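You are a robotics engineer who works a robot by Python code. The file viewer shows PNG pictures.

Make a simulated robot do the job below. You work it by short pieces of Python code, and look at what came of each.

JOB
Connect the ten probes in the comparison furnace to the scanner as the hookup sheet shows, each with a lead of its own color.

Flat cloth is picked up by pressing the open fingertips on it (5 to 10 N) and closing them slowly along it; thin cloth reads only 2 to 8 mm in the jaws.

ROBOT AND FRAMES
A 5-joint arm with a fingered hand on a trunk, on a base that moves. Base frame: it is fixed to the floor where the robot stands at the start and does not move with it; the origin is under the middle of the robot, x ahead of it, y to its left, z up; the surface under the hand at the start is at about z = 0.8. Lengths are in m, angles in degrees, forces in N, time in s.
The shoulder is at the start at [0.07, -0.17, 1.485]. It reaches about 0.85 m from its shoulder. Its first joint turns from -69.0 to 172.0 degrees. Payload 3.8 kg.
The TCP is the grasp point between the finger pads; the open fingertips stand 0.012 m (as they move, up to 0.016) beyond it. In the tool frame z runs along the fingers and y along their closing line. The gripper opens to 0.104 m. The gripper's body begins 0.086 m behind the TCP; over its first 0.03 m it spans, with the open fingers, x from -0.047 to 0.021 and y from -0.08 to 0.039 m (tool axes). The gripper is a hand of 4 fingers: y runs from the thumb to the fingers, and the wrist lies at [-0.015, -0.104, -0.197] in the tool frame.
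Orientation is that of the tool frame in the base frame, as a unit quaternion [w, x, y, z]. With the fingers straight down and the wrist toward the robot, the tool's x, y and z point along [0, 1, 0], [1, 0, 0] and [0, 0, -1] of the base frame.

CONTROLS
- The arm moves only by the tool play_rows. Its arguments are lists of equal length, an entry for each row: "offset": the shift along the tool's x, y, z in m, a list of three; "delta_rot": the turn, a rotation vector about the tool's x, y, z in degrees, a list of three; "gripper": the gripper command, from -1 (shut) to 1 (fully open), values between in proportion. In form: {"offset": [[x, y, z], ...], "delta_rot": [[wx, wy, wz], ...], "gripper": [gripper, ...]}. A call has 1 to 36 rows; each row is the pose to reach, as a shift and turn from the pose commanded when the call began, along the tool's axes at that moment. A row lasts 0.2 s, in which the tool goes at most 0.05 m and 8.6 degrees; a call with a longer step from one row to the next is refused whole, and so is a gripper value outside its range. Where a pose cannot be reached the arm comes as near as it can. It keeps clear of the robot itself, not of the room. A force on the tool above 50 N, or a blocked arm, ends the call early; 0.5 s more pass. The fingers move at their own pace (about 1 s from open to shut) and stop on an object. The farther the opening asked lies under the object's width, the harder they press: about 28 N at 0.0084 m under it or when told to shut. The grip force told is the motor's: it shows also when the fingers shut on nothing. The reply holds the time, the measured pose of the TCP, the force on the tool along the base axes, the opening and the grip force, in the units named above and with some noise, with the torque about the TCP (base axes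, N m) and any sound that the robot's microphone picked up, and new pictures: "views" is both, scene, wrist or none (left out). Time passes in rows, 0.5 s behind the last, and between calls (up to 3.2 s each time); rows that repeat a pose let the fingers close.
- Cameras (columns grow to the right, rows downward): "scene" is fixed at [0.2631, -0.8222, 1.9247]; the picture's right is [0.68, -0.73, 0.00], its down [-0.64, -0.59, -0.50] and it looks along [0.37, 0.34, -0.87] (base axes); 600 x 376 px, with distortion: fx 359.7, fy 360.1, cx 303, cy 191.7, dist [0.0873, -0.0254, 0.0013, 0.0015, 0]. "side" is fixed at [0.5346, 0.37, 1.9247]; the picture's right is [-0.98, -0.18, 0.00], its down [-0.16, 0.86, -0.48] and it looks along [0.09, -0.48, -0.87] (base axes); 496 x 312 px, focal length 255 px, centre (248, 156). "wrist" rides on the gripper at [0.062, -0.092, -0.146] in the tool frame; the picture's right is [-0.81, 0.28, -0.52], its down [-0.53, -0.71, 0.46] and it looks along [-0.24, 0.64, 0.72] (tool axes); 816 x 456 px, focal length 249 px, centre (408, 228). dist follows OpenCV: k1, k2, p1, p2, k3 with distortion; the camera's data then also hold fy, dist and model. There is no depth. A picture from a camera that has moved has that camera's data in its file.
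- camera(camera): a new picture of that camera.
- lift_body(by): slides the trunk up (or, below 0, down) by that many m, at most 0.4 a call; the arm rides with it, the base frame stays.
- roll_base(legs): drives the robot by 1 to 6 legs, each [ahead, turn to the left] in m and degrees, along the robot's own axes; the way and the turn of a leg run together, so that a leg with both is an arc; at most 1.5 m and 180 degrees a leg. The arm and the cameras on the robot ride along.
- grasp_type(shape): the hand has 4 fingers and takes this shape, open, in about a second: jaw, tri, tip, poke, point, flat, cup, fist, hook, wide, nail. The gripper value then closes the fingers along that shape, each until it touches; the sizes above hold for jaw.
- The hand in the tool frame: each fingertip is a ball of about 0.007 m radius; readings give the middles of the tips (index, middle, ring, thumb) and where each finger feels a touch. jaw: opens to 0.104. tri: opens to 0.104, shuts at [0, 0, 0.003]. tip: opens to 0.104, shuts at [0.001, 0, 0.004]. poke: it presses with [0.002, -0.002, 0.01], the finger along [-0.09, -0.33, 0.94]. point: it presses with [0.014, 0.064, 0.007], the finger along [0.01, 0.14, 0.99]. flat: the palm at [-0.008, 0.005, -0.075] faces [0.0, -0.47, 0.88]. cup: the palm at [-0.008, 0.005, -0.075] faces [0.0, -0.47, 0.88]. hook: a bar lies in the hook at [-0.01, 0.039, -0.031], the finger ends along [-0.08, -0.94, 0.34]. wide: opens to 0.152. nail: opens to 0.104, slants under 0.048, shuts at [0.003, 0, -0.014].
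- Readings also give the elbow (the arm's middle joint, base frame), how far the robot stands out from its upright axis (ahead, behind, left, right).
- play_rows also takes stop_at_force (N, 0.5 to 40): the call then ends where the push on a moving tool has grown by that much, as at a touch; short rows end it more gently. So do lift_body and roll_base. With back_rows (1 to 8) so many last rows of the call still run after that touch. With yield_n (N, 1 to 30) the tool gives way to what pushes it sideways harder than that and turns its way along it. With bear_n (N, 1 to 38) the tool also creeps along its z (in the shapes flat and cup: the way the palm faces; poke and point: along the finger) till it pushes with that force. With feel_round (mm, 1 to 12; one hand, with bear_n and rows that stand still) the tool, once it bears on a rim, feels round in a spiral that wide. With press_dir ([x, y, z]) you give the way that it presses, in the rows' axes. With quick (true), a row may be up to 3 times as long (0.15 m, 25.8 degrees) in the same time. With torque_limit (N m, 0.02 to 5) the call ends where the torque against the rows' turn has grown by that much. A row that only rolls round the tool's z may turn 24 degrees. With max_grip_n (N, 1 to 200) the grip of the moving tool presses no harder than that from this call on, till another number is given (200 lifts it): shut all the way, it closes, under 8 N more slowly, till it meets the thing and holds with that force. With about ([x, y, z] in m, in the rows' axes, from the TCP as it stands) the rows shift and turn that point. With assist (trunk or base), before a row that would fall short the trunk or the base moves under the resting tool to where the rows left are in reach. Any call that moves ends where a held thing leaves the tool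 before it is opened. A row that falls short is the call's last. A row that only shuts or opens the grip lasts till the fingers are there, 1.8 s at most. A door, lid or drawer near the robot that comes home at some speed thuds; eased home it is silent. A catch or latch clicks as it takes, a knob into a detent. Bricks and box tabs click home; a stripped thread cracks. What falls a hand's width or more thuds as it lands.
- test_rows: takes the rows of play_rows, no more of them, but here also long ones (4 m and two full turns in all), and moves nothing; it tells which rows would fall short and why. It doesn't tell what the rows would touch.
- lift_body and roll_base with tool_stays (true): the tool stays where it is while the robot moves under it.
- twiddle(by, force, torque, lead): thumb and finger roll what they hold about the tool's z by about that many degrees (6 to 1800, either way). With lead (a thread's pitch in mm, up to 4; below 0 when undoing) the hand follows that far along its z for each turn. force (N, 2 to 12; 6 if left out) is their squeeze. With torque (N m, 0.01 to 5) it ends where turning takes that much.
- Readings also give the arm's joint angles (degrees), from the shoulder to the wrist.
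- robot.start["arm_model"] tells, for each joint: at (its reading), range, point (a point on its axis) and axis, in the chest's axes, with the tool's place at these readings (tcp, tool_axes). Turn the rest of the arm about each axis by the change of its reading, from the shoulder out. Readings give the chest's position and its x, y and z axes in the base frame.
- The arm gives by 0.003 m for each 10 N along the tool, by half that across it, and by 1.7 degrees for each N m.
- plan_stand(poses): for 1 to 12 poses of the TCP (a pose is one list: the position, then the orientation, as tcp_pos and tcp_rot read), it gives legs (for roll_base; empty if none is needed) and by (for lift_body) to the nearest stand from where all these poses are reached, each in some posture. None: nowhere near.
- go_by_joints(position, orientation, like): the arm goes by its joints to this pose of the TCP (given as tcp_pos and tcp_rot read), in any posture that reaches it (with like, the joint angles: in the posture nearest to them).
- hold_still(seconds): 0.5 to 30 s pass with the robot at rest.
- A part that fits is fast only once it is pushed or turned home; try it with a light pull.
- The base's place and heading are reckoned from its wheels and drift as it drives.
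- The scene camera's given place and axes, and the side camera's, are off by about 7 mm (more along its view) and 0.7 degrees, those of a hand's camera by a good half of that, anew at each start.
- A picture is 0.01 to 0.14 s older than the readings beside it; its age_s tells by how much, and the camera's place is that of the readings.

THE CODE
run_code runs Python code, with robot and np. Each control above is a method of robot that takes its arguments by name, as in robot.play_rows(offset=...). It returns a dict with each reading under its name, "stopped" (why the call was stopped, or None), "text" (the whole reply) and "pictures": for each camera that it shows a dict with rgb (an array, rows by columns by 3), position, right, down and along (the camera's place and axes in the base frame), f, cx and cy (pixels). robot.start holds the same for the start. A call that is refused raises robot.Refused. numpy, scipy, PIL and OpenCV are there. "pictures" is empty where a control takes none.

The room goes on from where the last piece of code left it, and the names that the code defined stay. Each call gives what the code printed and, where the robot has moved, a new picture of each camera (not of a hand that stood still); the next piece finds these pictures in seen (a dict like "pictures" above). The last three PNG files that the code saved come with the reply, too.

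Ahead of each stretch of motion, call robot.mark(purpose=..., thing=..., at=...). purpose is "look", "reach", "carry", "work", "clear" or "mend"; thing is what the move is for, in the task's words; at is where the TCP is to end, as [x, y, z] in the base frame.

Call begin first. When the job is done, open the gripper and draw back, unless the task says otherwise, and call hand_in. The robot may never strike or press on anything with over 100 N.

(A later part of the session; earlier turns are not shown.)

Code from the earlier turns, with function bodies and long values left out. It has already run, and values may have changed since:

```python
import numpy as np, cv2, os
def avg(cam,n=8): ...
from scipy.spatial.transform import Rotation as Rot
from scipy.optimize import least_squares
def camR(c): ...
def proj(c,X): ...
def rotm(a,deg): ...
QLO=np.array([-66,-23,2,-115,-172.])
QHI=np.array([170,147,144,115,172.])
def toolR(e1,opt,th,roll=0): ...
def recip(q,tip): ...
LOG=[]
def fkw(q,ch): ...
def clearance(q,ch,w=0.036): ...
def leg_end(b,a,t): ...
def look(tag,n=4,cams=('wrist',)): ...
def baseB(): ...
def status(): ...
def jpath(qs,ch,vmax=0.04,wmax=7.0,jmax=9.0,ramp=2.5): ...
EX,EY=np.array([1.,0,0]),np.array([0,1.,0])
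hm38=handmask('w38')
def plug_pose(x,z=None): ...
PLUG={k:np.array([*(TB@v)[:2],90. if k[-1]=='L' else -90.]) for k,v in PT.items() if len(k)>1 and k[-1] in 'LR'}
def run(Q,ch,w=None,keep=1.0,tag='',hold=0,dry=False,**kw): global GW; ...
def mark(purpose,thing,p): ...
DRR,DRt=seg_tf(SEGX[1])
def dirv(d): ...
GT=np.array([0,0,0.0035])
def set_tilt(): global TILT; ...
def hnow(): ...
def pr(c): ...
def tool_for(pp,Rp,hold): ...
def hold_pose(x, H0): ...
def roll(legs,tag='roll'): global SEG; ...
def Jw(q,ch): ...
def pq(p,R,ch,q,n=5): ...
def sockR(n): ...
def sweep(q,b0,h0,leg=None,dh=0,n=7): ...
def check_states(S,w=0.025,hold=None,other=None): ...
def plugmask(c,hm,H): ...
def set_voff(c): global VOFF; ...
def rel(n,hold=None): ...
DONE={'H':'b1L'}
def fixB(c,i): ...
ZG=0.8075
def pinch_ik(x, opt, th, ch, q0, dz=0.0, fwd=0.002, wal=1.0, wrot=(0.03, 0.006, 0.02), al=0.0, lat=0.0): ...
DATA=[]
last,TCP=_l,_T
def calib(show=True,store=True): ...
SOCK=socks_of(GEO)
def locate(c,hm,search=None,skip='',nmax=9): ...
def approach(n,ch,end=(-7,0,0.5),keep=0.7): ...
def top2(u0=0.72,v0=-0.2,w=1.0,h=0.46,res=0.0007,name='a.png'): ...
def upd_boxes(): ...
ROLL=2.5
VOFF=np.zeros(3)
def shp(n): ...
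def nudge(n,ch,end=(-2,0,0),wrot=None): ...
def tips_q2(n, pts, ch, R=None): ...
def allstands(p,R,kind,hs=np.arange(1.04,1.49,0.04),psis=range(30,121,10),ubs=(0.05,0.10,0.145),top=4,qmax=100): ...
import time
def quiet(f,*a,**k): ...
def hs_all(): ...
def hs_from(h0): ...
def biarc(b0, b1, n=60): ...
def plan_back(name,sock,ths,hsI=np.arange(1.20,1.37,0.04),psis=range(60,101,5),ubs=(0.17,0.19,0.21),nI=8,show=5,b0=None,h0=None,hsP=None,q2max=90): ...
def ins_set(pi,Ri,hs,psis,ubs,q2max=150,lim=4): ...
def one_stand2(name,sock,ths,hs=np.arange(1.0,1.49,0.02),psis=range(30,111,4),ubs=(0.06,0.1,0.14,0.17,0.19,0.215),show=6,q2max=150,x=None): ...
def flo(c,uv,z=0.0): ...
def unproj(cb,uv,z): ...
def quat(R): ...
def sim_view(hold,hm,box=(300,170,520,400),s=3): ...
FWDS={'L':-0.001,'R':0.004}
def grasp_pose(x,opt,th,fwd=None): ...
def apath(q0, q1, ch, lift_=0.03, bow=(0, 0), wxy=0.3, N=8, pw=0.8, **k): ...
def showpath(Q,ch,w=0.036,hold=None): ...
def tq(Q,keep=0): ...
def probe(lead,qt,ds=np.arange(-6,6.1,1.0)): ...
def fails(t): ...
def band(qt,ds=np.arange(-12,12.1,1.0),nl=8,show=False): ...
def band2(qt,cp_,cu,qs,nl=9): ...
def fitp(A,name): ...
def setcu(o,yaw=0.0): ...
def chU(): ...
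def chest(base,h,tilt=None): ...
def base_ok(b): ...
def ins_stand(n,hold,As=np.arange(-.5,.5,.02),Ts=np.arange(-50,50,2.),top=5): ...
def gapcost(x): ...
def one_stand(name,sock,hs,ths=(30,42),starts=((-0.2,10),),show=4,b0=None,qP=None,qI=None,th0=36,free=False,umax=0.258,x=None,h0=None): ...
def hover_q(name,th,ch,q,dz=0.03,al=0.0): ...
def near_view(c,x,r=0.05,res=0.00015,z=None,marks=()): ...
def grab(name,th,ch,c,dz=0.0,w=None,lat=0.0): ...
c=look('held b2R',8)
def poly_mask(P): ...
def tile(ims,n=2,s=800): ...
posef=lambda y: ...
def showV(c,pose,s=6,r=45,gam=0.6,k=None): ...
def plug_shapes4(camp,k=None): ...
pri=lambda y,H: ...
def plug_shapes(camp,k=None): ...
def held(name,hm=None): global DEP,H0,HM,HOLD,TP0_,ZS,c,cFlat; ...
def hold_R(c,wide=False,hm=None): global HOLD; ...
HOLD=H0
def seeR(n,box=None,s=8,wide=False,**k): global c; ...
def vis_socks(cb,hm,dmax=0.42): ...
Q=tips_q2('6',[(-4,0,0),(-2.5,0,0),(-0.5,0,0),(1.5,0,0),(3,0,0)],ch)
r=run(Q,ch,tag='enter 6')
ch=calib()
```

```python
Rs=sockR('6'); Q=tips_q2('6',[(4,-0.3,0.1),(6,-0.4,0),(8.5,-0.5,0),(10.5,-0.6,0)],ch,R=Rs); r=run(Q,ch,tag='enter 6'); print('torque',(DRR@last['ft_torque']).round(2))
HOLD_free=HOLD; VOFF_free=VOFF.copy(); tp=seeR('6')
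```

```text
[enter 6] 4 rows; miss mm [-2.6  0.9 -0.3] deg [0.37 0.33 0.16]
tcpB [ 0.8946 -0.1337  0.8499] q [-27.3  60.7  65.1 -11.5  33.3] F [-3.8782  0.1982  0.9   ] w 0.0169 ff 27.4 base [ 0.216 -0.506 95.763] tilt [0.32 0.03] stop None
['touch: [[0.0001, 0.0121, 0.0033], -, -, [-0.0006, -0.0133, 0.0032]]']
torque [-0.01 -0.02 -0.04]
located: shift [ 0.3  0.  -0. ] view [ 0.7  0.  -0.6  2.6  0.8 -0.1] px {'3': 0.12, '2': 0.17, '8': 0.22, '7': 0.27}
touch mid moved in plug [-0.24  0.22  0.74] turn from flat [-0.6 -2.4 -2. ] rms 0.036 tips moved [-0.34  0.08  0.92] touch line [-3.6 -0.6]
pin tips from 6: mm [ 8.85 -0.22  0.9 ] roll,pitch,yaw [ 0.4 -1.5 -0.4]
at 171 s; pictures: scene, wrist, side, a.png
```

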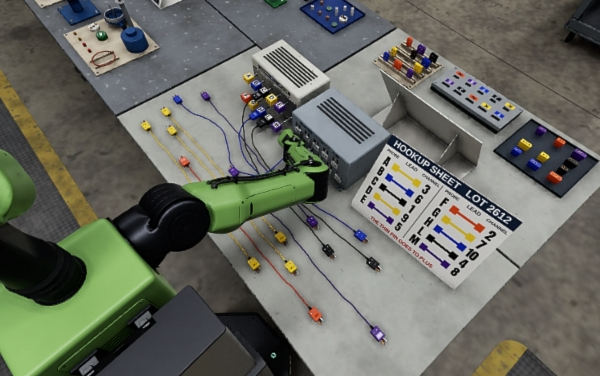

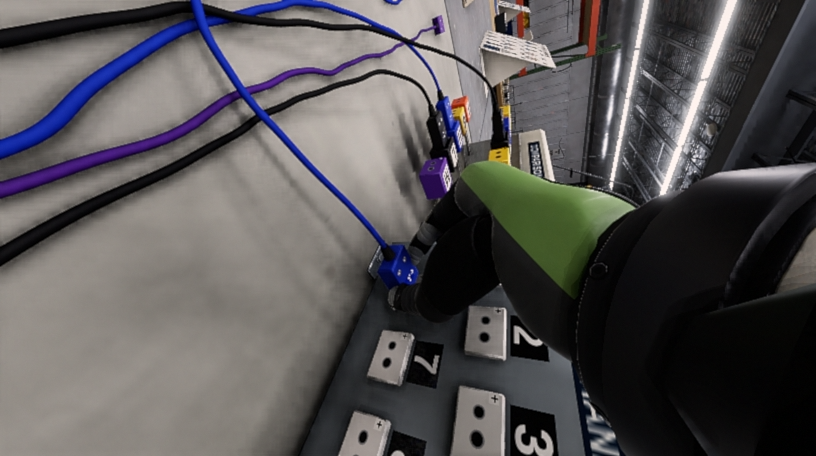

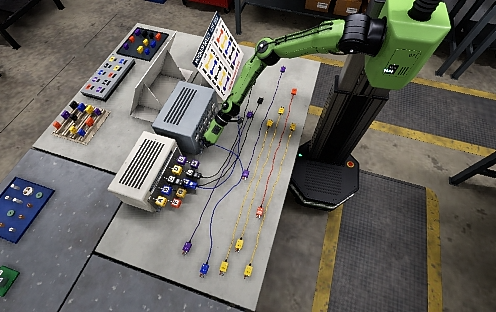

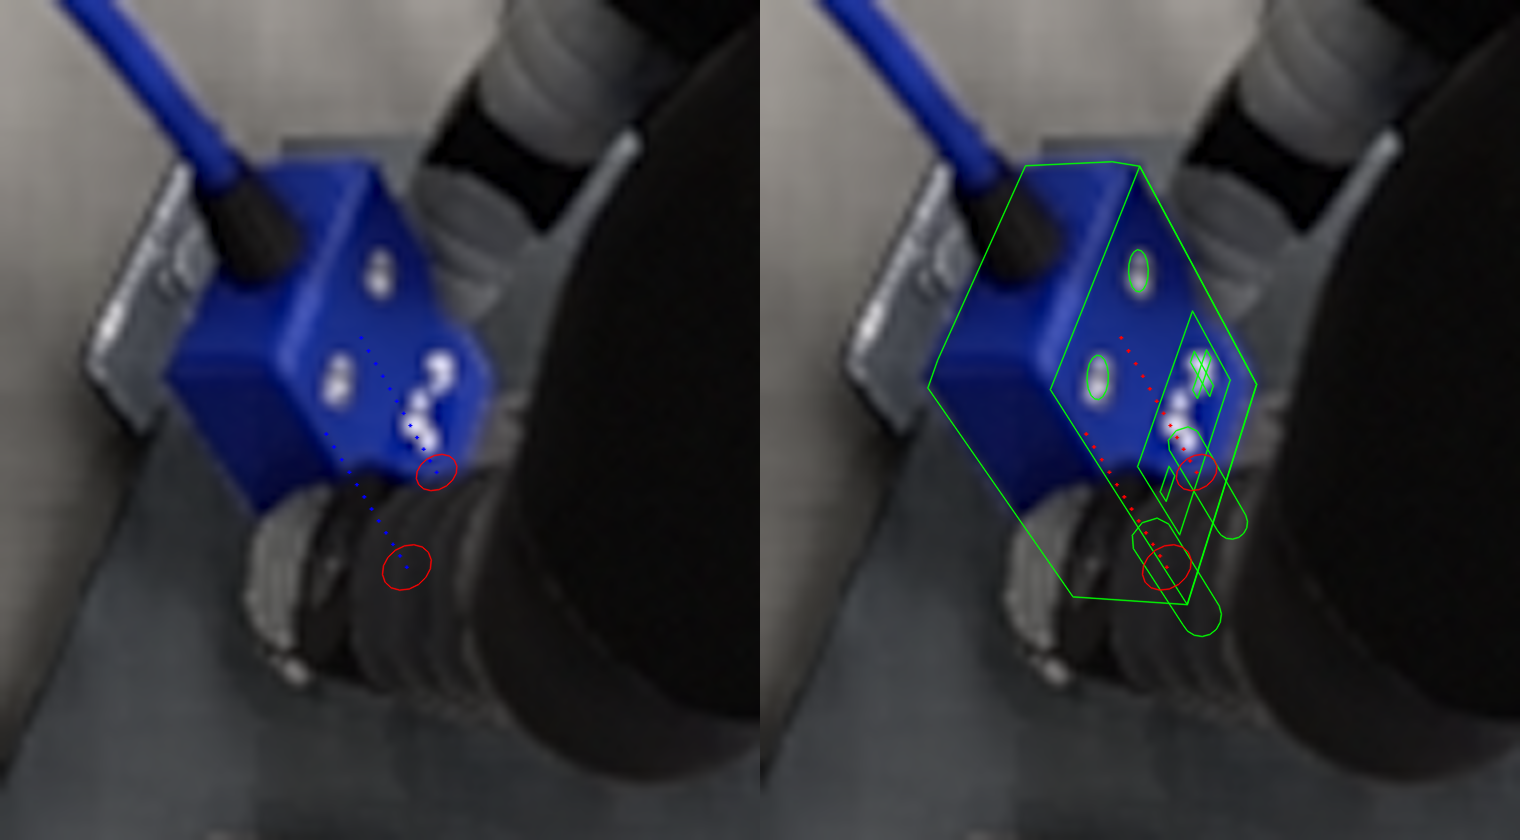

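```python
HOLD=HOLD_free; VOFF=VOFF_free
Q=tips_q2('6',[(12.5,-1,0),(15.5,-1.4,0),(18.5,-1.8,0),(21.5,-2.2,0),(23.5,-2.4,0),(25,-2.6,0)],ch,R=Rs); r=run(Q,ch,tag='home 6'); print('torque',(DRR@last['ft_torque']).round(2),[l for l in last['text'].split('\n') if 'heard' in l or 'fingertips' in l])
tp=seeR('6')
```

```text
[home 6] 6 rows; miss mm [-8.4  1.2 -0.1] deg [0.46 0.51 0.72]
tcpB [ 0.9032 -0.1355  0.85  ] q [-25.8  60.1  61.4  -7.7  32.3] F [-18.1966  -1.4435   2.2   ] w 0.017 ff 27.9 base [ 0.216 -0.505 95.734] tilt [0.18 0.02] stop None
['touch: [[0.0007, 0.0113, 0.0031], -, -, [-0.0001, -0.0144, 0.0033]]', 'heard: snap']
torque [-0.09  0.03 -0.05] ['fingertips: [[0.0016, 0.0148, 0.0039], [-0.0081, -0.0027, -0.0579], [-0.0251, -0.0039, -0.0661], [0.0001, -0.0185, 0.003]]', 'heard: snap']
located: shift [ 0.2  0.2 -0.1] view [-0.   1.4 -0.4  5.   1.1  0.2] px {'3': 0.09, '2': 0.2, '8': 0.19, '7': 0.23}
touch mid moved in plug [ 1.28 -0.22  0.28] turn from flat [-1.  -1.5 -2.8] rms 0.031 tips moved [-2.35 -0.82  0.6 ] touch line [-4.9  0.2]
pin tips from 6: mm [14.29 -0.89  0.99] roll,pitch,yaw [ 1.  -0.6 -0.6]
at 173 s; pictures: scene, wrist, side, a.png
```

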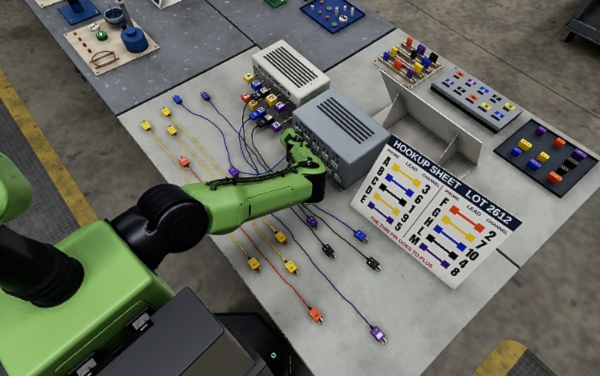

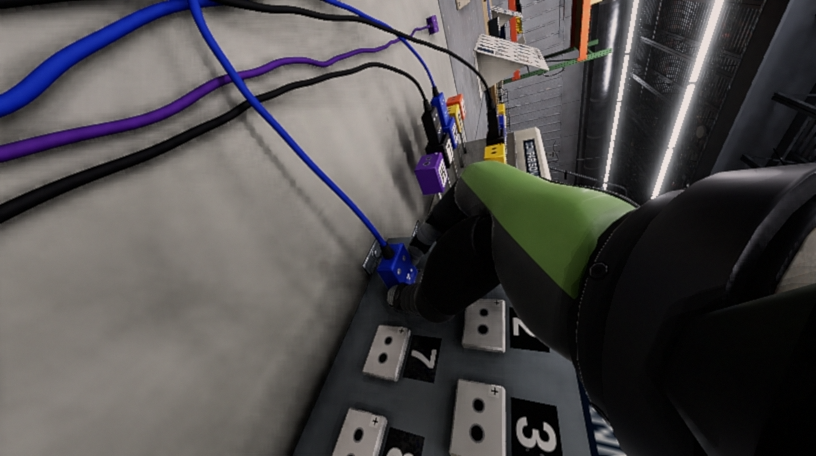

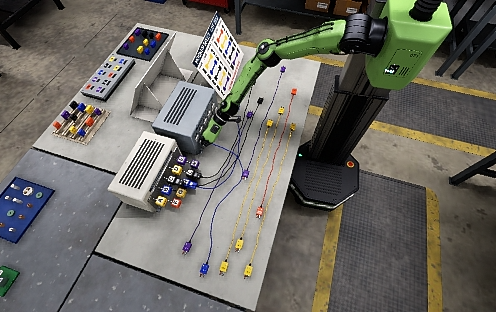

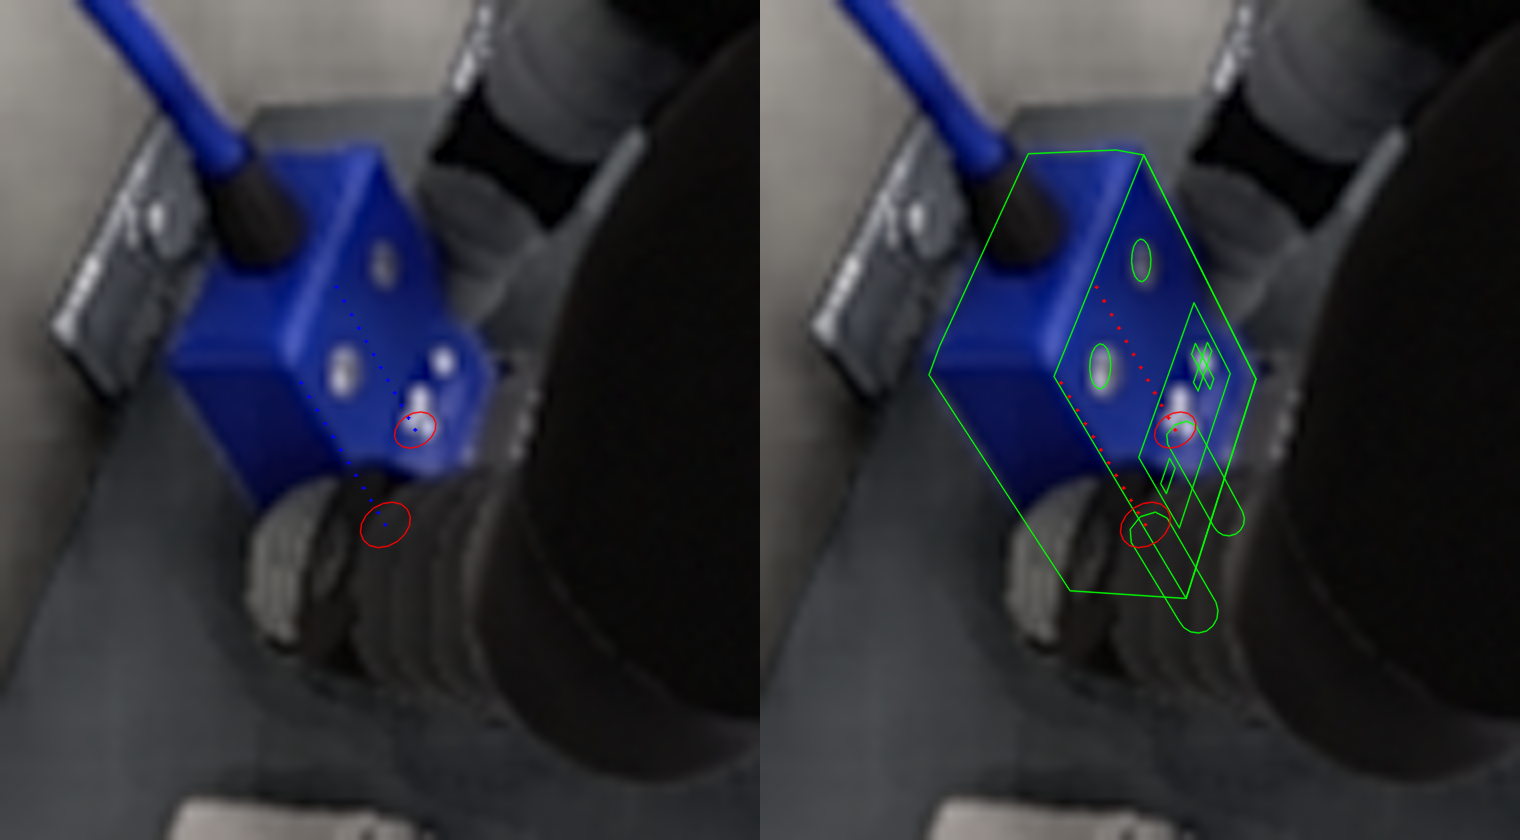

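```python
DONE['6']='b2R'; upd_boxes()
def grasp_pose(x,opt,th,fwd=None):
    e1=dirv(x[2]); R=rotm(e1,-ROLL if opt=='L' else -1.0)@toolR(dirv(x[2]+(-3.0 if opt=='L' else 0.0)),opt,th); G=np.array([x[0],x[1],ZG])+e1*FWDS[opt]; return G-R@GT,R
def nominal_hold(opt,th,fwd=None):
    p,R=grasp_pose([0,0,0],opt,th); pp,Rp=plug_pose([0,0,0]); H=(R.T@(pp-p),R.T@Rp)
    return hold_pose(np.r_[0,0,0,H[1]@np.radians([-0.5,-2,-2] if opt=='R' else [0,0,-3])],H)
print(Rot.from_matrix(nominal_hold('R',38)[1].T@HOLD_free[1]).as_rotvec(degrees=True))
sb=fixB(avg('side',4),1); print('mat corner',unproj(sb,np.array([349,175.]),0.01),unproj(sb,np.array([437,188.]),0.01),unproj(sb,np.array([318,310.]),0.01))
top2(v0=-0.22,w=1.3,res=0.0008)
for nm,sk in(('b1R','10'),('y1R','7'),('y2R','9'),('p1R','5'),('k1R','4'),('k2R','1'),('oR','2'),('y3R','3'),('p2R','8')):
    print('=====',nm,sk); one_stand(nm,sk,[1.28,1.32,1.36,1.40,1.44],starts=((-0.65,98),),free=True,show=2)
```

```text
[-0.6966  1.2011  0.0781]
mat corner [-0.0275 -0.6387] [-0.7082 -0.7384] [0.0404 0.3795]
===== b1R 10
Traceback (most recent call last):
  File "code222", line 11, in <module>
    print('=====',nm,sk); one_stand(nm,sk,[1.28,1.32,1.36,1.40,1.44],starts=((-0.65,98),),free=True,show=2)
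                          ~~~~~~~~~^^^^^^^^^^^^^^^^^^^^^^^^^^^^^^^^^^^^^^^^^^^^^^^^^^^^^^^^^^^^^^^^^^^^^^^^
  File "code202", line 17, in one_stand
    out.append((cs_[0]['tot']+cs_[1]['tot']+legs[0]+res+(0.8+3*abs(h-h0))*(abs(h-h0)>0.002)+((x[2]-th0)/6)**2+(0 if base_ok(b) else 5),round(x[2],1),*cs_,legs[1],res))
                                            ~~~~^^^
TypeError: 'NoneType' object is not subscriptable
at 173 s; pictures: a.png
```

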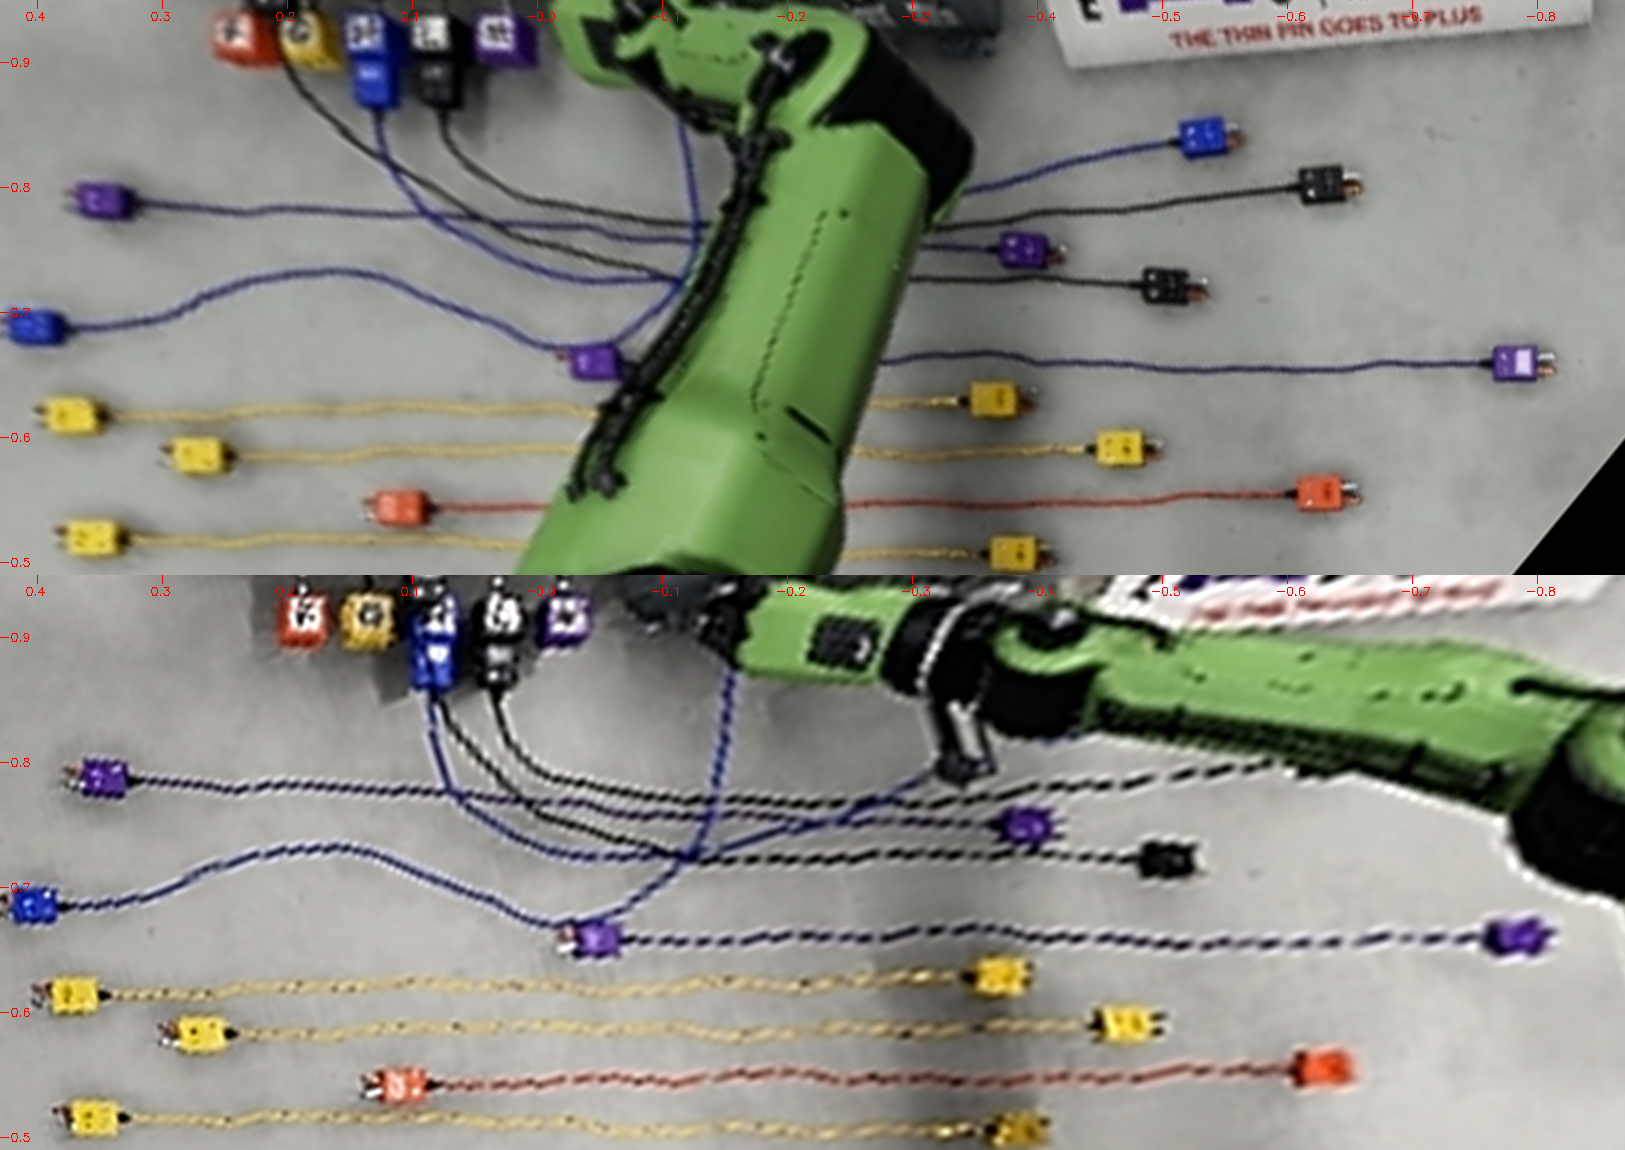

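```python
def biarc(b0,b1,n=60):
    best=None; d=np.array(b1[:2])-b0[:2]; f=lambda t:np.sinc(np.radians(t)/2/np.pi); T=b1[2]-b0[2]
    e=dirv(b0[2]+T/2)[:2]; a=d@e
    if np.linalg.norm(d-a*e)<0.002: return abs(a)*2+abs(T)/25,[(a/f(T),T)]
    for t1 in np.linspace(-60,60,n*2+1):
        t2=T-t1; A=np.array([dirv(b0[2]+t1/2)[:2]*f(t1),dirv(b0[2]+t1+t2/2)[:2]*f(t2)]).T
        if abs(np.linalg.det(A))<0.003: continue
        a=np.linalg.solve(A,d)
        if np.abs(a).max()>1.4: continue
        cost=np.abs(a).sum()*2+(abs(t1)+abs(t2))/25+(0.5 if a[0]*a[1]<0 and np.abs(a).min()>0.02 else 0)
        if best is None or cost<best[0]: best=(cost,[(a[0],t1),(a[1],t2)])
    for t1 in np.linspace(-60,60,25):   # two equal arcs, then a turn on the spot
        for sg in(1,-1):
            t=2*(np.degrees(np.arctan2(sg*d[1],sg*d[0]))-b0[2]-t1); t=(t+360)%720-360
            if abs(t)>100: continue
            cost=np.linalg.norm(d)/f(t)*2+(abs(t1)+abs(t)+abs(T-t1-t))/25+0.4
            if best is None or cost<best[0]: best=(cost,[l for l in[(0,t1),(sg*np.linalg.norm(d)/f(t),t),(0,T-t1-t)] if abs(l[0])+abs(l[1])>1e-6])
    return best or (20,[])
TILT=rotm(EX,0.42); print(TILT[:,2])
t0=time.time(); OS=one_stand2('p2L','M',(0,8,16,24,32,40),hs=np.arange(1.1,1.49,0.02),psis=range(30,126,4),ubs=(0.17,0.2,0.23,0.255),show=6,q2max=110); print(time.time()-t0)
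for th in(12,24): 
    print('ins',th); allstands(*tool_for(SOCK['M']-[0.004,0,0],sockR('M'),nominal_hold('L',th)),'ins',hs=np.arange(1.2,1.49,0.04),psis=range(50,121,10),ubs=(0.22,0.255),top=4)
    print('pick',th); allstands(*grasp_pose(PLUG['p2L'],'L',th),'pick',hs=np.arange(1.2,1.49,0.04),psis=range(50,121,10),ubs=(0.22,0.255),top=6)
```

```text
[ 0.     -0.0073  1.    ]
p2L M 150 one-stand pairs
total 3.0 tilt 8
a 0.000 t 0.0 h 1.476 b [ 0.255  0.347 30.   ] q [-34.  40.  51.  16.  67.] k [ 0.8 -0.5 -0.9] ax [0.5 0.8 0.4] s 0.14 gap 9 qc 0.5 tot 0.0
a 0.000 t 0.0 h 1.400 b [ 0.255  0.347 30.   ] q [  3.  39.  65. -80. 116.] k [ 0.6  0.7 -0.8] ax [-1.  -0.1 -0.1] s 0.13 gap 0 qc 0.6 tot 0.0
total 3.1 tilt 8
a 0.000 t 0.0 h 1.462 b [ 0.255  0.375 30.   ] q [-35.  42.  49.  19.  70.] k [ 0.9 -0.6 -1.1] ax [0.5 0.8 0.4] s 0.15 gap 9 qc 0.7 tot 0.0
a 0.000 t 0.0 h 1.420 b [ 0.255  0.375 30.   ] q [  5.  40.  56. -72. 115.] k [ 0.6  0.5 -0.9] ax [-1.  -0.1 -0.1] s 0.12 gap 1 qc 0.7 tot 0.0
total 3.1 tilt 8
a 0.000 t 0.0 h 1.460 b [ 0.23   0.327 30.   ] q [-35.  42.  60.   8.  70.] k [ 0.9 -0.3 -0.8] ax [0.4 0.8 0.4] s 0.15 gap 8 qc 0.4 tot 0.0
a 0.000 t 0.0 h 1.360 b [ 0.23   0.327 30.   ] q [  8.  40.  68. -87. 113.] k [ 0.7  0.7 -0.7] ax [-1.  -0.1 -0.2] s 0.14 gap 0 qc 0.7 tot 0.0
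total 3.2 tilt 8
a 0.000 t 0.0 h 1.451 b [ 0.23   0.348 30.   ] q [-36.  44.  58.  11.  72.] k [ 0.9 -0.4 -0.9] ax [0.4 0.8 0.4] s 0.15 gap 8 qc 0.6 tot 0.0
a 0.000 t 0.0 h 1.380 b [ 0.23   0.348 30.   ] q [  8.  40.  62. -81. 113.] k [ 0.7  0.6 -0.8] ax [-1.  -0.1 -0.1] s 0.13 gap 0 qc 0.8 tot 0.0
total 3.2 tilt 8
a 0.000 t 0.0 h 1.467 b [ 0.23   0.309 30.   ] q [-34.  40.  61.   6.  68.] k [ 0.8 -0.3 -0.7] ax [0.4 0.8 0.4] s 0.14 gap 8 qc 0.3 tot 0.0
a 0.000 t 0.0 h 1.340 b [ 0.23   0.309 30.   ] q [  8.  40.  74. -92. 113.] k [ 0.7  0.8 -0.6] ax [-1.  -0.1 -0.2] s 0.15 gap 1 qc 0.7 tot 0.0
total 3.2 tilt 16
a 0.000 t 0.0 h 1.466 b [ 0.23   0.307 34.   ] q [-35.  40.  51.  21.  76.] k [ 0.9 -0.4 -1.1] ax [0.4 0.7 0.5] s 0.15 gap 9 qc 0.7 tot 0.0
a 0.000 t 0.0 h 1.380 b [ 0.23   0.307 34.   ] q [ -2.  42.  73. -81. 127.] k [ 0.4  0.7 -0.8] ax [-0.9 -0.3 -0.1] s 0.14 gap 1 qc 0.5 tot 0.0
6.600857734680176
ins 12
51 stands
a 0.000 t 0.0 h 1.440 b [ 0.255  0.145 50.   ] q [ -5.  35.  70. -88. 140.] k [ 0.1  0.8 -0.8] ax [-0.9 -0.5  0.1] s 0.14 gap 1 qc 0.3 tot 0.3
a 0.000 t 0.0 h 1.400 b [ 0.255  0.109 50.   ] q [ -4.  35.  79. -98. 139.] k [ 0.1  0.9 -0.7] ax [-0.9 -0.5  0.1] s 0.16 gap 2 qc 0.3 tot 0.3
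a 0.000 t 0.0 h 1.440 b [ 0.255  0.019 60.   ] q [ -0.  32.  67. -95. 146.] k [ 0.   0.8 -0.7] ax [-0.8 -0.5  0.1] s 0.14 gap 1 qc 0.3 tot 0.3
a 0.000 t 0.0 h 1.480 b [ 0.255  0.059 60.   ] q [ -1.  32.  58. -85. 146.] k [ 0.1  0.7 -0.8] ax [-0.8 -0.5  0.1] s 0.12 gap 0 qc 0.3 tot 0.3
pick 12
40 stands
a 0.000 t 0.0 h 1.400 b [  0.22   -0.389 120.   ] q [-49.  45.  93. -67. 155.] k [0.4 0.5 0.7] ax [-0.7  0.6 -0.4] s 0.15 gap 2 qc 0.3 tot 0.3
a 0.000 t 0.0 h 1.440 b [  0.22   -0.468 120.   ] q [-30.  40.  74. -62. 141.] k [0.5 0.2 0.8] ax [-0.5  0.8 -0.2] s 0.13 gap 2 qc 0.4 tot 0.4
a 0.000 t 0.0 h 1.400 b [  0.255  -0.426 120.   ] q [-41.  42.  94. -74. 149.] k [0.6 0.4 0.8] ax [-0.6  0.7 -0.3] s 0.16 gap 2 qc 0.4 tot 0.4
a 0.000 t 0.0 h 1.320 b [  0.22   -0.629 110.   ] q [  5.  42.  70. -79. 111.] k [-0.6  0.7 -0.7] ax [ 0.  -1.  -0.2] s 0.14 gap 1 qc 0.4 tot 0.4
a 0.000 t 0.0 h 1.320 b [  0.255  -0.586 110.   ] q [ -4.  41.  84. -86. 117.] k [ 0.8 -0.5  0.8] ax [-0.1  1.   0.1] s 0.16 gap 2 qc 0.4 tot 0.4
a 0.000 t 0.0 h 1.360 b [  0.22  -0.57 110.  ] q [ -6.  41.  76. -76. 119.] k [ 0.7 -0.4  0.8] ax [-0.2  1.   0.1] s 0.14 gap 1 qc 0.4 tot 0.4
ins 24
68 stands
a 0.000 t 0.0 h 1.480 b [ 0.255  0.333 50.   ] q [-20.  41.  52. -53. 155.] k [ 0.  -0.3  1. ] ax [ 0.7  0.7 -0.2] s 0.10 gap 1 qc 0.4 tot 0.4
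a 0.000 t 0.0 h 1.440 b [ 0.22  0.24 50.  ] q [-14.  42.  65. -70. 151.] k [ 0.1  0.5 -0.9] ax [-0.8 -0.6  0.1] s 0.13 gap 1 qc 0.4 tot 0.4
a 0.000 t 0.0 h 1.400 b [ 0.22   0.182 50.   ] q [-13.  42.  77. -84. 150.] k [ 0.   0.7 -0.9] ax [-0.8 -0.6  0. ] s 0.15 gap 1 qc 0.4 tot 0.4
a 0.000 t 0.0 h 1.440 b [ 0.255  0.242 50.   ] q [-21.  41.  73. -74. 156.] k [ 0.1 -0.5  0.9] ax [ 0.7  0.7 -0.1] s 0.14 gap 0 qc 0.4 tot 0.4
pick 24
22 stands
a 0.000 t 0.0 h 1.360 b [  0.22   -0.508 120.   ] q [-41.  52.  90. -66. 160.] k [0.4 0.4 0.9] ax [-0.7  0.7 -0.3] s 0.14 gap 1 qc 0.4 tot 0.4
a 0.000 t 0.0 h 1.240 b [  0.22  -0.53 100.  ] q [-13.  47. 107. -87. 124.] k [ 0.9 -0.4  0.8] ax [-0.3  0.9  0.2] s 0.17 gap 3 qc 0.5 tot 0.5
a 0.000 t 0.0 h 1.280 b [  0.255  -0.586 110.   ] q [-14.  47.  97. -83. 132.] k [ 0.8 -0.3  0.9] ax [-0.3  0.9  0.1] s 0.16 gap 2 qc 0.5 tot 0.5
a 0.000 t 0.0 h 1.200 b [ 0.22  -0.402 90.   ] q [-27.  53. 129. -94. 129.] k [ 1.1 -0.2  0.9] ax [-0.3  0.9  0.2] s 0.12 gap 3 qc 0.6 tot 0.6
a 0.000 t 0.0 h 1.280 b [  0.255  -0.451 110.   ] q [-44.  57. 117. -85. 158.] k [0.8 0.3 1.1] ax [-0.6  0.8 -0.1] s 0.13 gap 2 qc 0.7 tot 0.7
a 0.000 t 0.0 h 1.200 b [  0.255  -0.524 100.   ] q [-12.  47. 117. -98. 123.] k [ 1.1 -0.4  0.8] ax [-0.2  0.9  0.3] s 0.18 gap 3 qc 1.1 tot 1.1
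at 173 s; pictures: none, as the robot has not moved
```

```python
def base_ok(b):
    dl=lambda v0,v1:np.hypot(max(0.5-b[0],0),max(v0-b[1],b[1]-v1,0))
    return 0.04<=b[0]<=0.262 and dl(-0.895,-0.835)>0.345 and dl(0.39,0.58)>0.345 and b[1]>-0.85
t0=time.time(); OS=one_stand2('p2L','M',(0,6,12,18,24,30),hs=np.arange(1.1,1.49,0.02),psis=range(40,126,4),ubs=(0.2,0.23,0.255),show=8,q2max=110); print(time.time()-t0)
```

```text
p2L M 141 one-stand pairs
total 4.1 tilt 12
a 0.000 t 0.0 h 1.232 b [ 0.2   -0.251 80.   ] q [-40.  56. 134. -92. 125.] k [ 1.1 -0.1  1. ] ax [-0.3  1.   0. ] s 0.10 gap 3 qc 0.8 tot 0.0
a 0.000 t 0.0 h 1.340 b [ 0.2   -0.251 80.   ] q [  29.   38.   40. -103.  145.] k [-0.9 -1.3  0.7] ax [1.  0.2 0.1] s 0.15 gap 4 qc 1.4 tot 0.0
total 4.2 tilt 30
a 0.000 t 0.0 h 1.465 b [ 0.2    0.213 40.   ] q [-31.  36.  47.  30.  84.] k [ 0.8 -0.3 -1.2] ax [0.4 0.6 0.7] s 0.15 gap 8 qc 0.8 tot 0.0
a 0.000 t 0.0 h 1.280 b [ 0.2    0.213 40.   ] q [ -8.  48.  96. -96. 143.] k [-0.3 -1.   0.8] ax [0.9 0.5 0.2] s 0.17 gap 2 qc 0.5 tot 0.0
total 4.2 tilt 18
a 0.000 t 0.0 h 1.224 b [ 0.2   -0.284 84.   ] q [-46.  64. 134. -88. 141.] k [0.9 0.1 1. ] ax [-0.5  0.9 -0. ] s 0.07 gap 2 qc 0.9 tot 0.0
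a 0.000 t 0.0 h 1.320 b [ 0.2   -0.284 84.   ] q [  27.   40.   45. -105.  151.] k [-0.7 -1.4  0.6] ax [0.9 0.3 0.2] s 0.16 gap 3 qc 1.4 tot 0.0
total 4.2 tilt 18
a 0.000 t 0.0 h 1.241 b [ 0.2   -0.322 88.   ] q [-41.  59. 128. -87. 136.] k [0.9 0.1 1. ] ax [-0.4  0.9 -0. ] s 0.10 gap 2 qc 0.6 tot 0.0
a 0.000 t 0.0 h 1.300 b [ 0.2   -0.322 88.   ] q [  31.   42.   39. -105.  150.] k [-0.9 -1.5  0.6] ax [0.9 0.2 0.3] s 0.17 gap 4 qc 1.9 tot 0.0
total 4.2 tilt 30
a 0.000 t 0.0 h 1.469 b [ 0.2    0.198 40.   ] q [-31.  35.  49.  27.  83.] k [ 0.8 -0.3 -1.1] ax [0.4 0.7 0.7] s 0.15 gap 8 qc 0.7 tot 0.0
a 0.000 t 0.0 h 1.260 b [ 0.2    0.198 40.   ] q [  -6.   48.   99. -100.  142.] k [-0.3 -1.1  0.8] ax [0.9 0.4 0.3] s 0.18 gap 2 qc 0.6 tot 0.0
total 4.4 tilt 18
a 0.000 t 0.0 h 1.240 b [ 0.2   -0.313 88.   ] q [-43.  61. 129. -86. 140.] k [0.9 0.1 1. ] ax [-0.5  0.9 -0. ] s 0.09 gap 2 qc 0.6 tot 0.0
a 0.000 t 0.0 h 1.320 b [ 0.2   -0.313 88.   ] q [  31.   42.   36. -101.  151.] k [-1.  -1.5  0.7] ax [0.9 0.2 0.3] s 0.16 gap 5 qc 1.9 tot 0.0
total 4.4 tilt 30
a 0.000 t 0.0 h 1.472 b [ 0.2    0.185 40.   ] q [-31.  35.  51.  25.  82.] k [ 0.8 -0.2 -1. ] ax [0.3 0.7 0.7] s 0.15 gap 8 qc 0.6 tot 0.0
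a 0.000 t 0.0 h 1.240 b [ 0.2    0.185 40.   ] q [  -4.   48.  102. -104.  140.] k [-0.3 -1.2  0.7] ax [0.9 0.4 0.3] s 0.18 gap 2 qc 0.7 tot 0.0
total 4.4 tilt 12
a 0.000 t 0.0 h 1.231 b [ 0.2  -0.26 80.  ] q [-37.  54. 133. -93. 122.] k [ 1.1 -0.2  0.9] ax [-0.2  1.   0.1] s 0.11 gap 3 qc 0.7 tot 0.0
a 0.000 t 0.0 h 1.320 b [ 0.2  -0.26 80.  ] q [  30.   38.   44. -107.  144.] k [-0.8 -1.4  0.5] ax [1.  0.2 0.1] s 0.16 gap 3 qc 1.9 tot 0.0
6.102612018585205
at 173 s; pictures: none, as the robot has not moved
```

```python
def with_travel(OS,show=6,thpref=None,b0=None,h0=None):
    b0=baseB() if b0 is None else b0; h0=hnow() if h0 is None else h0; out=[]
    for t_,th,c_,d in OS:
        cost,legs=biarc(b0,c_['b'],15); out.append((t_+cost+(0.8+3*abs(c_['h']-h0))*(abs(c_['h']-h0)>0.004)+(0 if thpref is None else ((th-thpref)/8)**2),th,c_,d,legs))
    out.sort(key=lambda r:r[0])
    for t_,th,c_,d,legs in out[:show]: print(f'total {t_:.1f} tilt {th} legs',np.round(legs,3).tolist()); pr(c_); pr(d)
    return out
t0=time.time(); OS=with_travel(quiet(one_stand2,'p2L','M',(18,21,24,27,30),hs=np.arange(1.14,1.42,0.015),psis=range(80,112,2),ubs=(0.21,0.225,0.24,0.255),q2max=110),thpref=28,show=8); print(time.time()-t0)
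```

```text
total 6.7 tilt 21 legs [[0.064, -4.0], [0.105, -1.683]]
a 0.000 t 0.0 h 1.227 b [ 0.21  -0.336 90.   ] q [-44.  63. 131. -88. 145.] k [0.9 0.1 1.1] ax [-0.5  0.9 -0. ] s 0.08 gap 2 qc 0.7 tot 0.0
a 0.000 t 0.0 h 1.305 b [ 0.21  -0.336 90.   ] q [  29.   42.   41. -105.  154.] k [-0.8 -1.5  0.6] ax [0.9 0.3 0.2] s 0.17 gap 4 qc 1.7 tot 0.0
total 6.8 tilt 21 legs [[0.021, -4.0], [0.135, 0.317]]
a 0.000 t 0.0 h 1.236 b [ 0.21  -0.349 92.   ] q [-43.  62. 128. -87. 145.] k [0.9 0.1 1. ] ax [-0.5  0.9 -0. ] s 0.09 gap 2 qc 0.7 tot 0.0
a 0.000 t 0.0 h 1.305 b [ 0.21  -0.349 92.   ] q [  31.   43.   36. -103.  154.] k [-1.  -1.6  0.7] ax [0.9 0.2 0.3] s 0.17 gap 5 qc 1.9 tot 0.0
total 6.8 tilt 21 legs [[0.062, -4.0], [0.113, -1.683]]
a 0.000 t 0.0 h 1.226 b [ 0.21 -0.33 90.  ] q [-46.  65. 132. -88. 148.] k [0.9 0.2 1.1] ax [-0.5  0.9 -0.1] s 0.08 gap 2 qc 0.7 tot 0.0
a 0.000 t 0.0 h 1.320 b [ 0.21 -0.33 90.  ] q [  28.   42.   39. -103.  155.] k [-0.9 -1.5  0.7] ax [0.9 0.3 0.3] s 0.16 gap 5 qc 1.6 tot 0.0
total 6.9 tilt 24 legs [[0.016, -4.0], [0.143, 0.317]]
a 0.000 t 0.0 h 1.220 b [ 0.21  -0.345 92.   ] q [-51.  71. 132. -86. 158.] k [0.9 0.2 1.2] ax [-0.6  0.8 -0.1] s 0.06 gap 1 qc 1.5 tot 0.0
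a 0.000 t 0.0 h 1.305 b [ 0.21  -0.345 92.   ] q [  27.   43.   41. -104.  157.] k [-0.8 -1.5  0.7] ax [0.9 0.3 0.3] s 0.17 gap 4 qc 1.6 tot 0.0
total 6.9 tilt 21 legs [[0.026, -4.0], [0.123, 0.317]]
a 0.000 t 0.0 h 1.237 b [ 0.21  -0.355 92.   ] q [-41.  60. 128. -87. 143.] k [0.9 0.1 1. ] ax [-0.5  0.9 -0. ] s 0.10 gap 2 qc 0.7 tot 0.0
a 0.000 t 0.0 h 1.290 b [ 0.21  -0.355 92.   ] q [  31.   44.   39. -106.  154.] k [-0.9 -1.6  0.6] ax [0.9 0.2 0.3] s 0.17 gap 5 qc 2.1 tot 0.0
total 6.9 tilt 24 legs [[0.022, -4.0], [0.131, 0.317]]
a 0.000 t 0.0 h 1.221 b [ 0.21  -0.351 92.   ] q [-48.  69. 131. -86. 155.] k [0.9 0.2 1.1] ax [-0.6  0.8 -0.1] s 0.07 gap 2 qc 1.1 tot 0.0
a 0.000 t 0.0 h 1.290 b [ 0.21  -0.351 92.   ] q [  28.   44.   43. -107.  156.] k [-0.7 -1.6  0.6] ax [0.9 0.3 0.3] s 0.17 gap 4 qc 2.2 tot 0.0
total 6.9 tilt 24 legs [[0.0, -5.0], [0.14, 3.258], [0.0, 0.059]]
a 0.000 t 0.0 h 1.230 b [ 0.21  -0.365 94.   ] q [-47.  67. 128. -85. 154.] k [0.9 0.2 1.1] ax [-0.6  0.8 -0.1] s 0.07 gap 2 qc 0.8 tot 0.0
a 0.000 t 0.0 h 1.290 b [ 0.21  -0.365 94.   ] q [  29.   45.   39. -105.  156.] k [-0.9 -1.6  0.6] ax [0.9 0.3 0.3] s 0.17 gap 5 qc 1.9 tot 0.0
total 7.1 tilt 21 legs [[0.014, -4.0], [0.148, 0.317]]
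a 0.000 t 0.0 h 1.235 b [ 0.21  -0.342 92.   ] q [-46.  64. 129. -87. 148.] k [0.9 0.2 1.1] ax [-0.5  0.8 -0.1] s 0.08 gap 2 qc 0.7 tot 0.0
a 0.000 t 0.0 h 1.320 b [ 0.21  -0.342 92.   ] q [  30.   43.   34. -100.  155.] k [-1.  -1.6  0.8] ax [0.9 0.2 0.3] s 0.16 gap 5 qc 2.0 tot 0.0
5.987959146499634
at 173 s; pictures: none, as the robot has not moved
```

```python
_,TH,cP,cI,LEGS=OS[1]; NAME='p2L'; chP=chest(cP['b'],cP['h']); qH=hover_q('p2L',TH,chP,cP['q'],dz=0.03,al=-0.015); print(qH.round(),recip(qH,np.zeros(3))[1])
def leave_path(n,ch,qG,side,back=((13,0,3),(8,0,12),(-4,0,28)),wopen=0.032,**k):
    global HOLD,VOFF
    HOLD,VOFF=HOLD_free,VOFF_free; Rs=sockR(n)
    Q0=tips_q2(n,[(20.5,1.5*side,0),(16.3,0.4*side,0),(16.3,0.4*side,0)]+list(back),ch,R=Rs)
    if qG is None: Q1=jpath(Q0[2:],ch,vmax=0.02,ramp=2)
    else:
        via=apath(Q0[-1],qG,ch,**k); Q1=jpath(Q0[2:]+list(via[2::2][:-1])+[qG],ch,ramp=3.5)
    return Q0[:3]+list(Q1),[0,0,wopen]+[wopen]*len(Q1)
Q,W=leave_path('6',ch,qH,-1,lift_=0.02,wxy=0.3); showpath(np.array(Q[3:]),ch,0.034); print([ (clearance(q,ch,0.034)[0][0].round(3),clearance(q,ch,0.034)[0][1]) for q in Q[2:10]])
b=baseB()
for a,t in LEGS: print(check_states(sweep(qH,b,hnow(),leg=(a,t)),0.036)); b=np.array(leg_end(b,a,t))
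print(check_states(sweep(qH,b,hnow(),dh=cP['h']-hnow()),0.036),fkw(qH,chP)[:3])
run(Q,ch,w=W,keep=0.3,dry=True)
```

```text
[-54.  76. 135. -91. 162.] 0.05569187945480526
[[0.89, -0.13, 0.86], [0.87, -0.13, 0.89], [0.85, -0.13, 0.91], [0.82, -0.13, 0.92], [0.79, -0.14, 0.94], [0.76, -0.15, 0.95], [0.73, -0.16, 0.95], [0.69, -0.17, 0.96], [0.67, -0.18, 0.96], [0.65, -0.19, 0.96]]
[[-31.0, 64.0, 69.0, -15.0, 38.0], [-41.0, 75.0, 90.0, -41.0, 66.0], [-44.0, 78.0, 107.0, -67.0, 96.0], [-48.0, 78.0, 121.0, -83.0, 125.0], [-52.0, 76.0, 132.0, -91.0, 153.0]]
21 rows gear 0.006 scanner bench 0.052 arm 0.15 max gap 0.007
[(np.float64(-0.003), 'scanner'), (np.float64(0.0), 'scanner'), (np.float64(0.006), 'scanner'), (np.float64(0.016), 'scanner'), (np.float64(0.025), 'scanner'), (np.float64(0.032), 'scanner'), (np.float64(0.043), 'scanner'), (np.float64(0.054), 'scanner')]
gear 0.206 scanner bench 0.151 arm 0.30
gear 0.203 plug L bench 0.151 arm 0.29
gear 0.165 plug L bench 0.028 arm 0.20 (array([ 0.7154, -0.3123,  1.1559]), array([ 0.5342, -0.1524,  1.005 ]), array([ 0.6592, -0.0663,  0.8406]))
dry ok 24 (np.float64(0.01797661199586453), np.float64(6.709789081185935))
at 173 s; pictures: scene, wrist, side
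```

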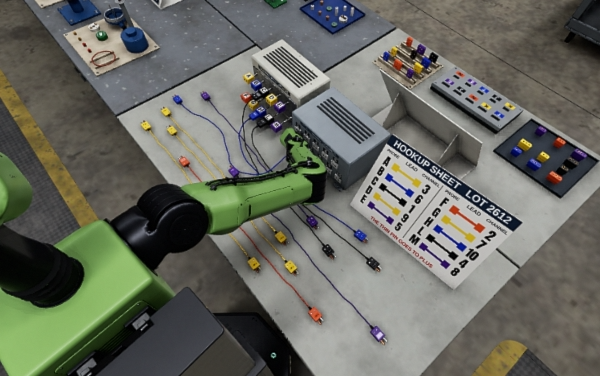

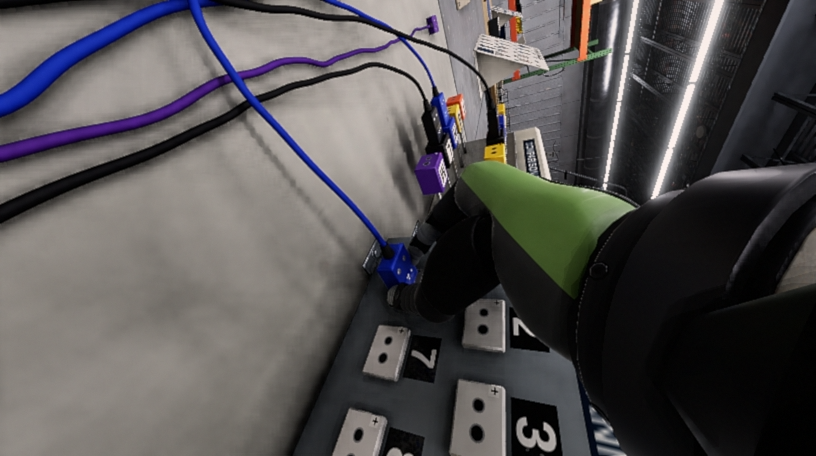

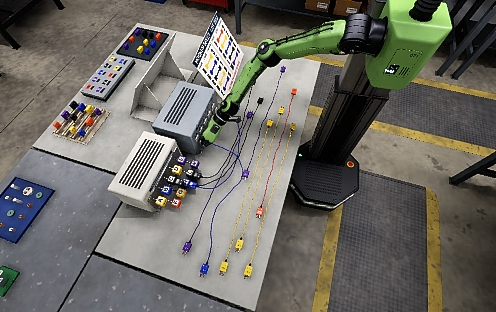

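```python
hP=1.256; chP=chest(cP['b'],hP); qP,e,rv=pinch_ik(PLUG['p2L'],'L',TH,chP,cP['q']); qH=hover_q('p2L',TH,chP,qP,dz=0.03,al=-0.015); print(qP.round(),rv.round(1),qH.round(),recip(qH,np.zeros(3))[1])
Q,W=leave_path('6',ch,qH,-1,lift_=0.02,wxy=0.3,wopen=0.034); showpath(np.array(Q[3:]),ch,0.034)
if np.abs(rv).max()<3 and recip(qH,np.zeros(3))[1]>0.07:
    mark('clear','blue lead plug in channel 6',fkw(qH,ch)[2]); r=run(Q,ch,w=W,keep=0.3,tag='leave 6')
    if r is not None and not r['stopped']:
        calib(); mark('reach','purple lead, plug for probe M',fkw(qH,chP)[2]); LEGS=biarc(baseB(),cP['b'])[1]; print(LEGS); roll(LEGS)
        c=look('over p2L',6); locate(c,hm38); set_tilt(); status()
```

```text
[-39.  56. 125. -87. 137.] [0.3 3.  0. ] [-51.  70. 132. -88. 155.] 0.06499506457955873
[[0.89, -0.13, 0.86], [0.87, -0.13, 0.89], [0.85, -0.13, 0.9], [0.82, -0.13, 0.92], [0.79, -0.14, 0.93], [0.75, -0.15, 0.94], [0.72, -0.16, 0.94], [0.69, -0.17, 0.94], [0.67, -0.18, 0.94], [0.65, -0.19, 0.94]]
[[-31.0, 64.0, 69.0, -15.0, 37.0], [-41.0, 74.0, 89.0, -41.0, 66.0], [-43.0, 75.0, 106.0, -65.0, 93.0], [-46.0, 74.0, 119.0, -81.0, 121.0], [-49.0, 71.0, 129.0, -87.0, 147.0]]
21 rows gear 0.006 scanner bench 0.052 arm 0.15 max gap 0.007
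at 173 s; pictures: none, as the robot has not moved
```

```python
def hover_q(name,th,ch,q,dz=0.03,al=0.0,wq=0.25):
    x=PLUG[name]; p,R=grasp_pose(x,name[-1],th); P=p+R@GT+[0,0,dz]+al*dirv(x[2]); q=np.array(q)
    def f(y): pp,RR=fkw(y,ch)[2:]; return np.r_[(pp+RR@GT-P)*1000*3,Rot.from_matrix(RR@R.T).as_rotvec(degrees=True)*0.3,(y-q)*wq,np.maximum(np.maximum(QLO+5-y,y-QHI+5),0)]
    return least_squares(f,np.clip(q,QLO+2.1,QHI-2.1),bounds=(QLO+2,QHI-2),x_scale=10).x
hP=1.24; chP=chest(cP['b'],hP); qP,e,rv=pinch_ik(PLUG['p2L'],'L',TH,chP,cP['q']); qH=hover_q('p2L',TH,chP,qP,dz=0.03,al=-0.015); sm=recip(qH,np.zeros(3))[1]
print(qP.round(),rv.round(1),qH.round(),sm,Rot.from_matrix(fkw(qH,chP)[3]@fkw(qP,chP)[3].T).as_rotvec(degrees=True).round(1))
Q,W=leave_path('6',ch,qH,-1,lift_=0.02,wxy=0.3,wopen=0.034); showpath(np.array(Q[3:]),ch,0.034)
if np.abs(rv).max()<3 and sm>0.068:
    mark('clear','blue lead plug in channel 6',fkw(qH,ch)[2]); r=run(Q,ch,w=W,keep=0.3,tag='leave 6')
    if r is not None and not r['stopped']:
        calib(); mark('reach','purple lead, plug for probe M',fkw(qH,chP)[2]); LEGS=biarc(baseB(),cP['b'])[1]; print(LEGS); roll(LEGS)
        c=look('over p2L',6); locate(c,hm38); set_tilt(); status()
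```

```text
[-43.  62. 128. -87. 145.] [-0. -0.  0.] [-46.  66. 134. -96. 148.] 0.08708166276399978 [-1.9 -4.7 -1.1]
[[0.89, -0.13, 0.86], [0.87, -0.13, 0.89], [0.84, -0.13, 0.91], [0.81, -0.13, 0.92], [0.78, -0.14, 0.94], [0.75, -0.15, 0.95], [0.71, -0.16, 0.95], [0.68, -0.18, 0.96], [0.66, -0.19, 0.96], [0.65, -0.2, 0.96]]
[[-31.0, 64.0, 69.0, -15.0, 38.0], [-40.0, 74.0, 91.0, -45.0, 65.0], [-41.0, 74.0, 108.0, -72.0, 92.0], [-43.0, 72.0, 122.0, -88.0, 120.0], [-45.0, 67.0, 133.0, -96.0, 144.0]]
20 rows gear 0.006 scanner bench 0.053 arm 0.15 max gap 0.007
[leave 6] 23 rows; miss mm [ 6.9  6.5 -1.8] deg [-2.78 -1.9   2.94]
tcpB [ 0.6545 -0.1889  0.9582] q [-44.4  66.  132.5 -95.3 142.5] F [ 0.5094 -0.0216  0.6   ] w 0.0356 ff 0.0 base [ 0.216 -0.504 95.583] tilt [0.36 0.03] stop None
["out of reach, approached as far as the arm can: row 22 (row 22: the arm can't take that pose from this posture; short by 0.01 m and 3.0 degrees)"]
calib dp [5.5 0.7 3.3] dr [ 0.1 -0.2  0.1] err 1.3 bias [ 1.  -0.7  1.5 -1.8 -1.4]
[(np.float64(0.025429489329834774), np.float64(-4.0)), (np.float64(0.12977307914809097), np.float64(0.4169472359019579))]
tcpB [ 0.6686 -0.0632  0.9551] q [-44.7  66.  131.7 -94.3 142.6] F [ 0.9294 -0.7657 -0.1   ] w 0.0356 ff 0.0 base [ 0.213 -0.348 91.683] tilt [ 0.13 -0.04] stop None
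too few sockets []
tcpB [ 0.6686 -0.0632  0.9551] q [-44.7  66.  131.7 -94.3 142.6] F [ 0.9294 -0.7657 -0.1   ] w 0.0356 ff 0.0 base [ 0.213 -0.348 91.683] tilt [ 0.13 -0.04] stop None
at 181 s; pictures: scene, wrist, side
```

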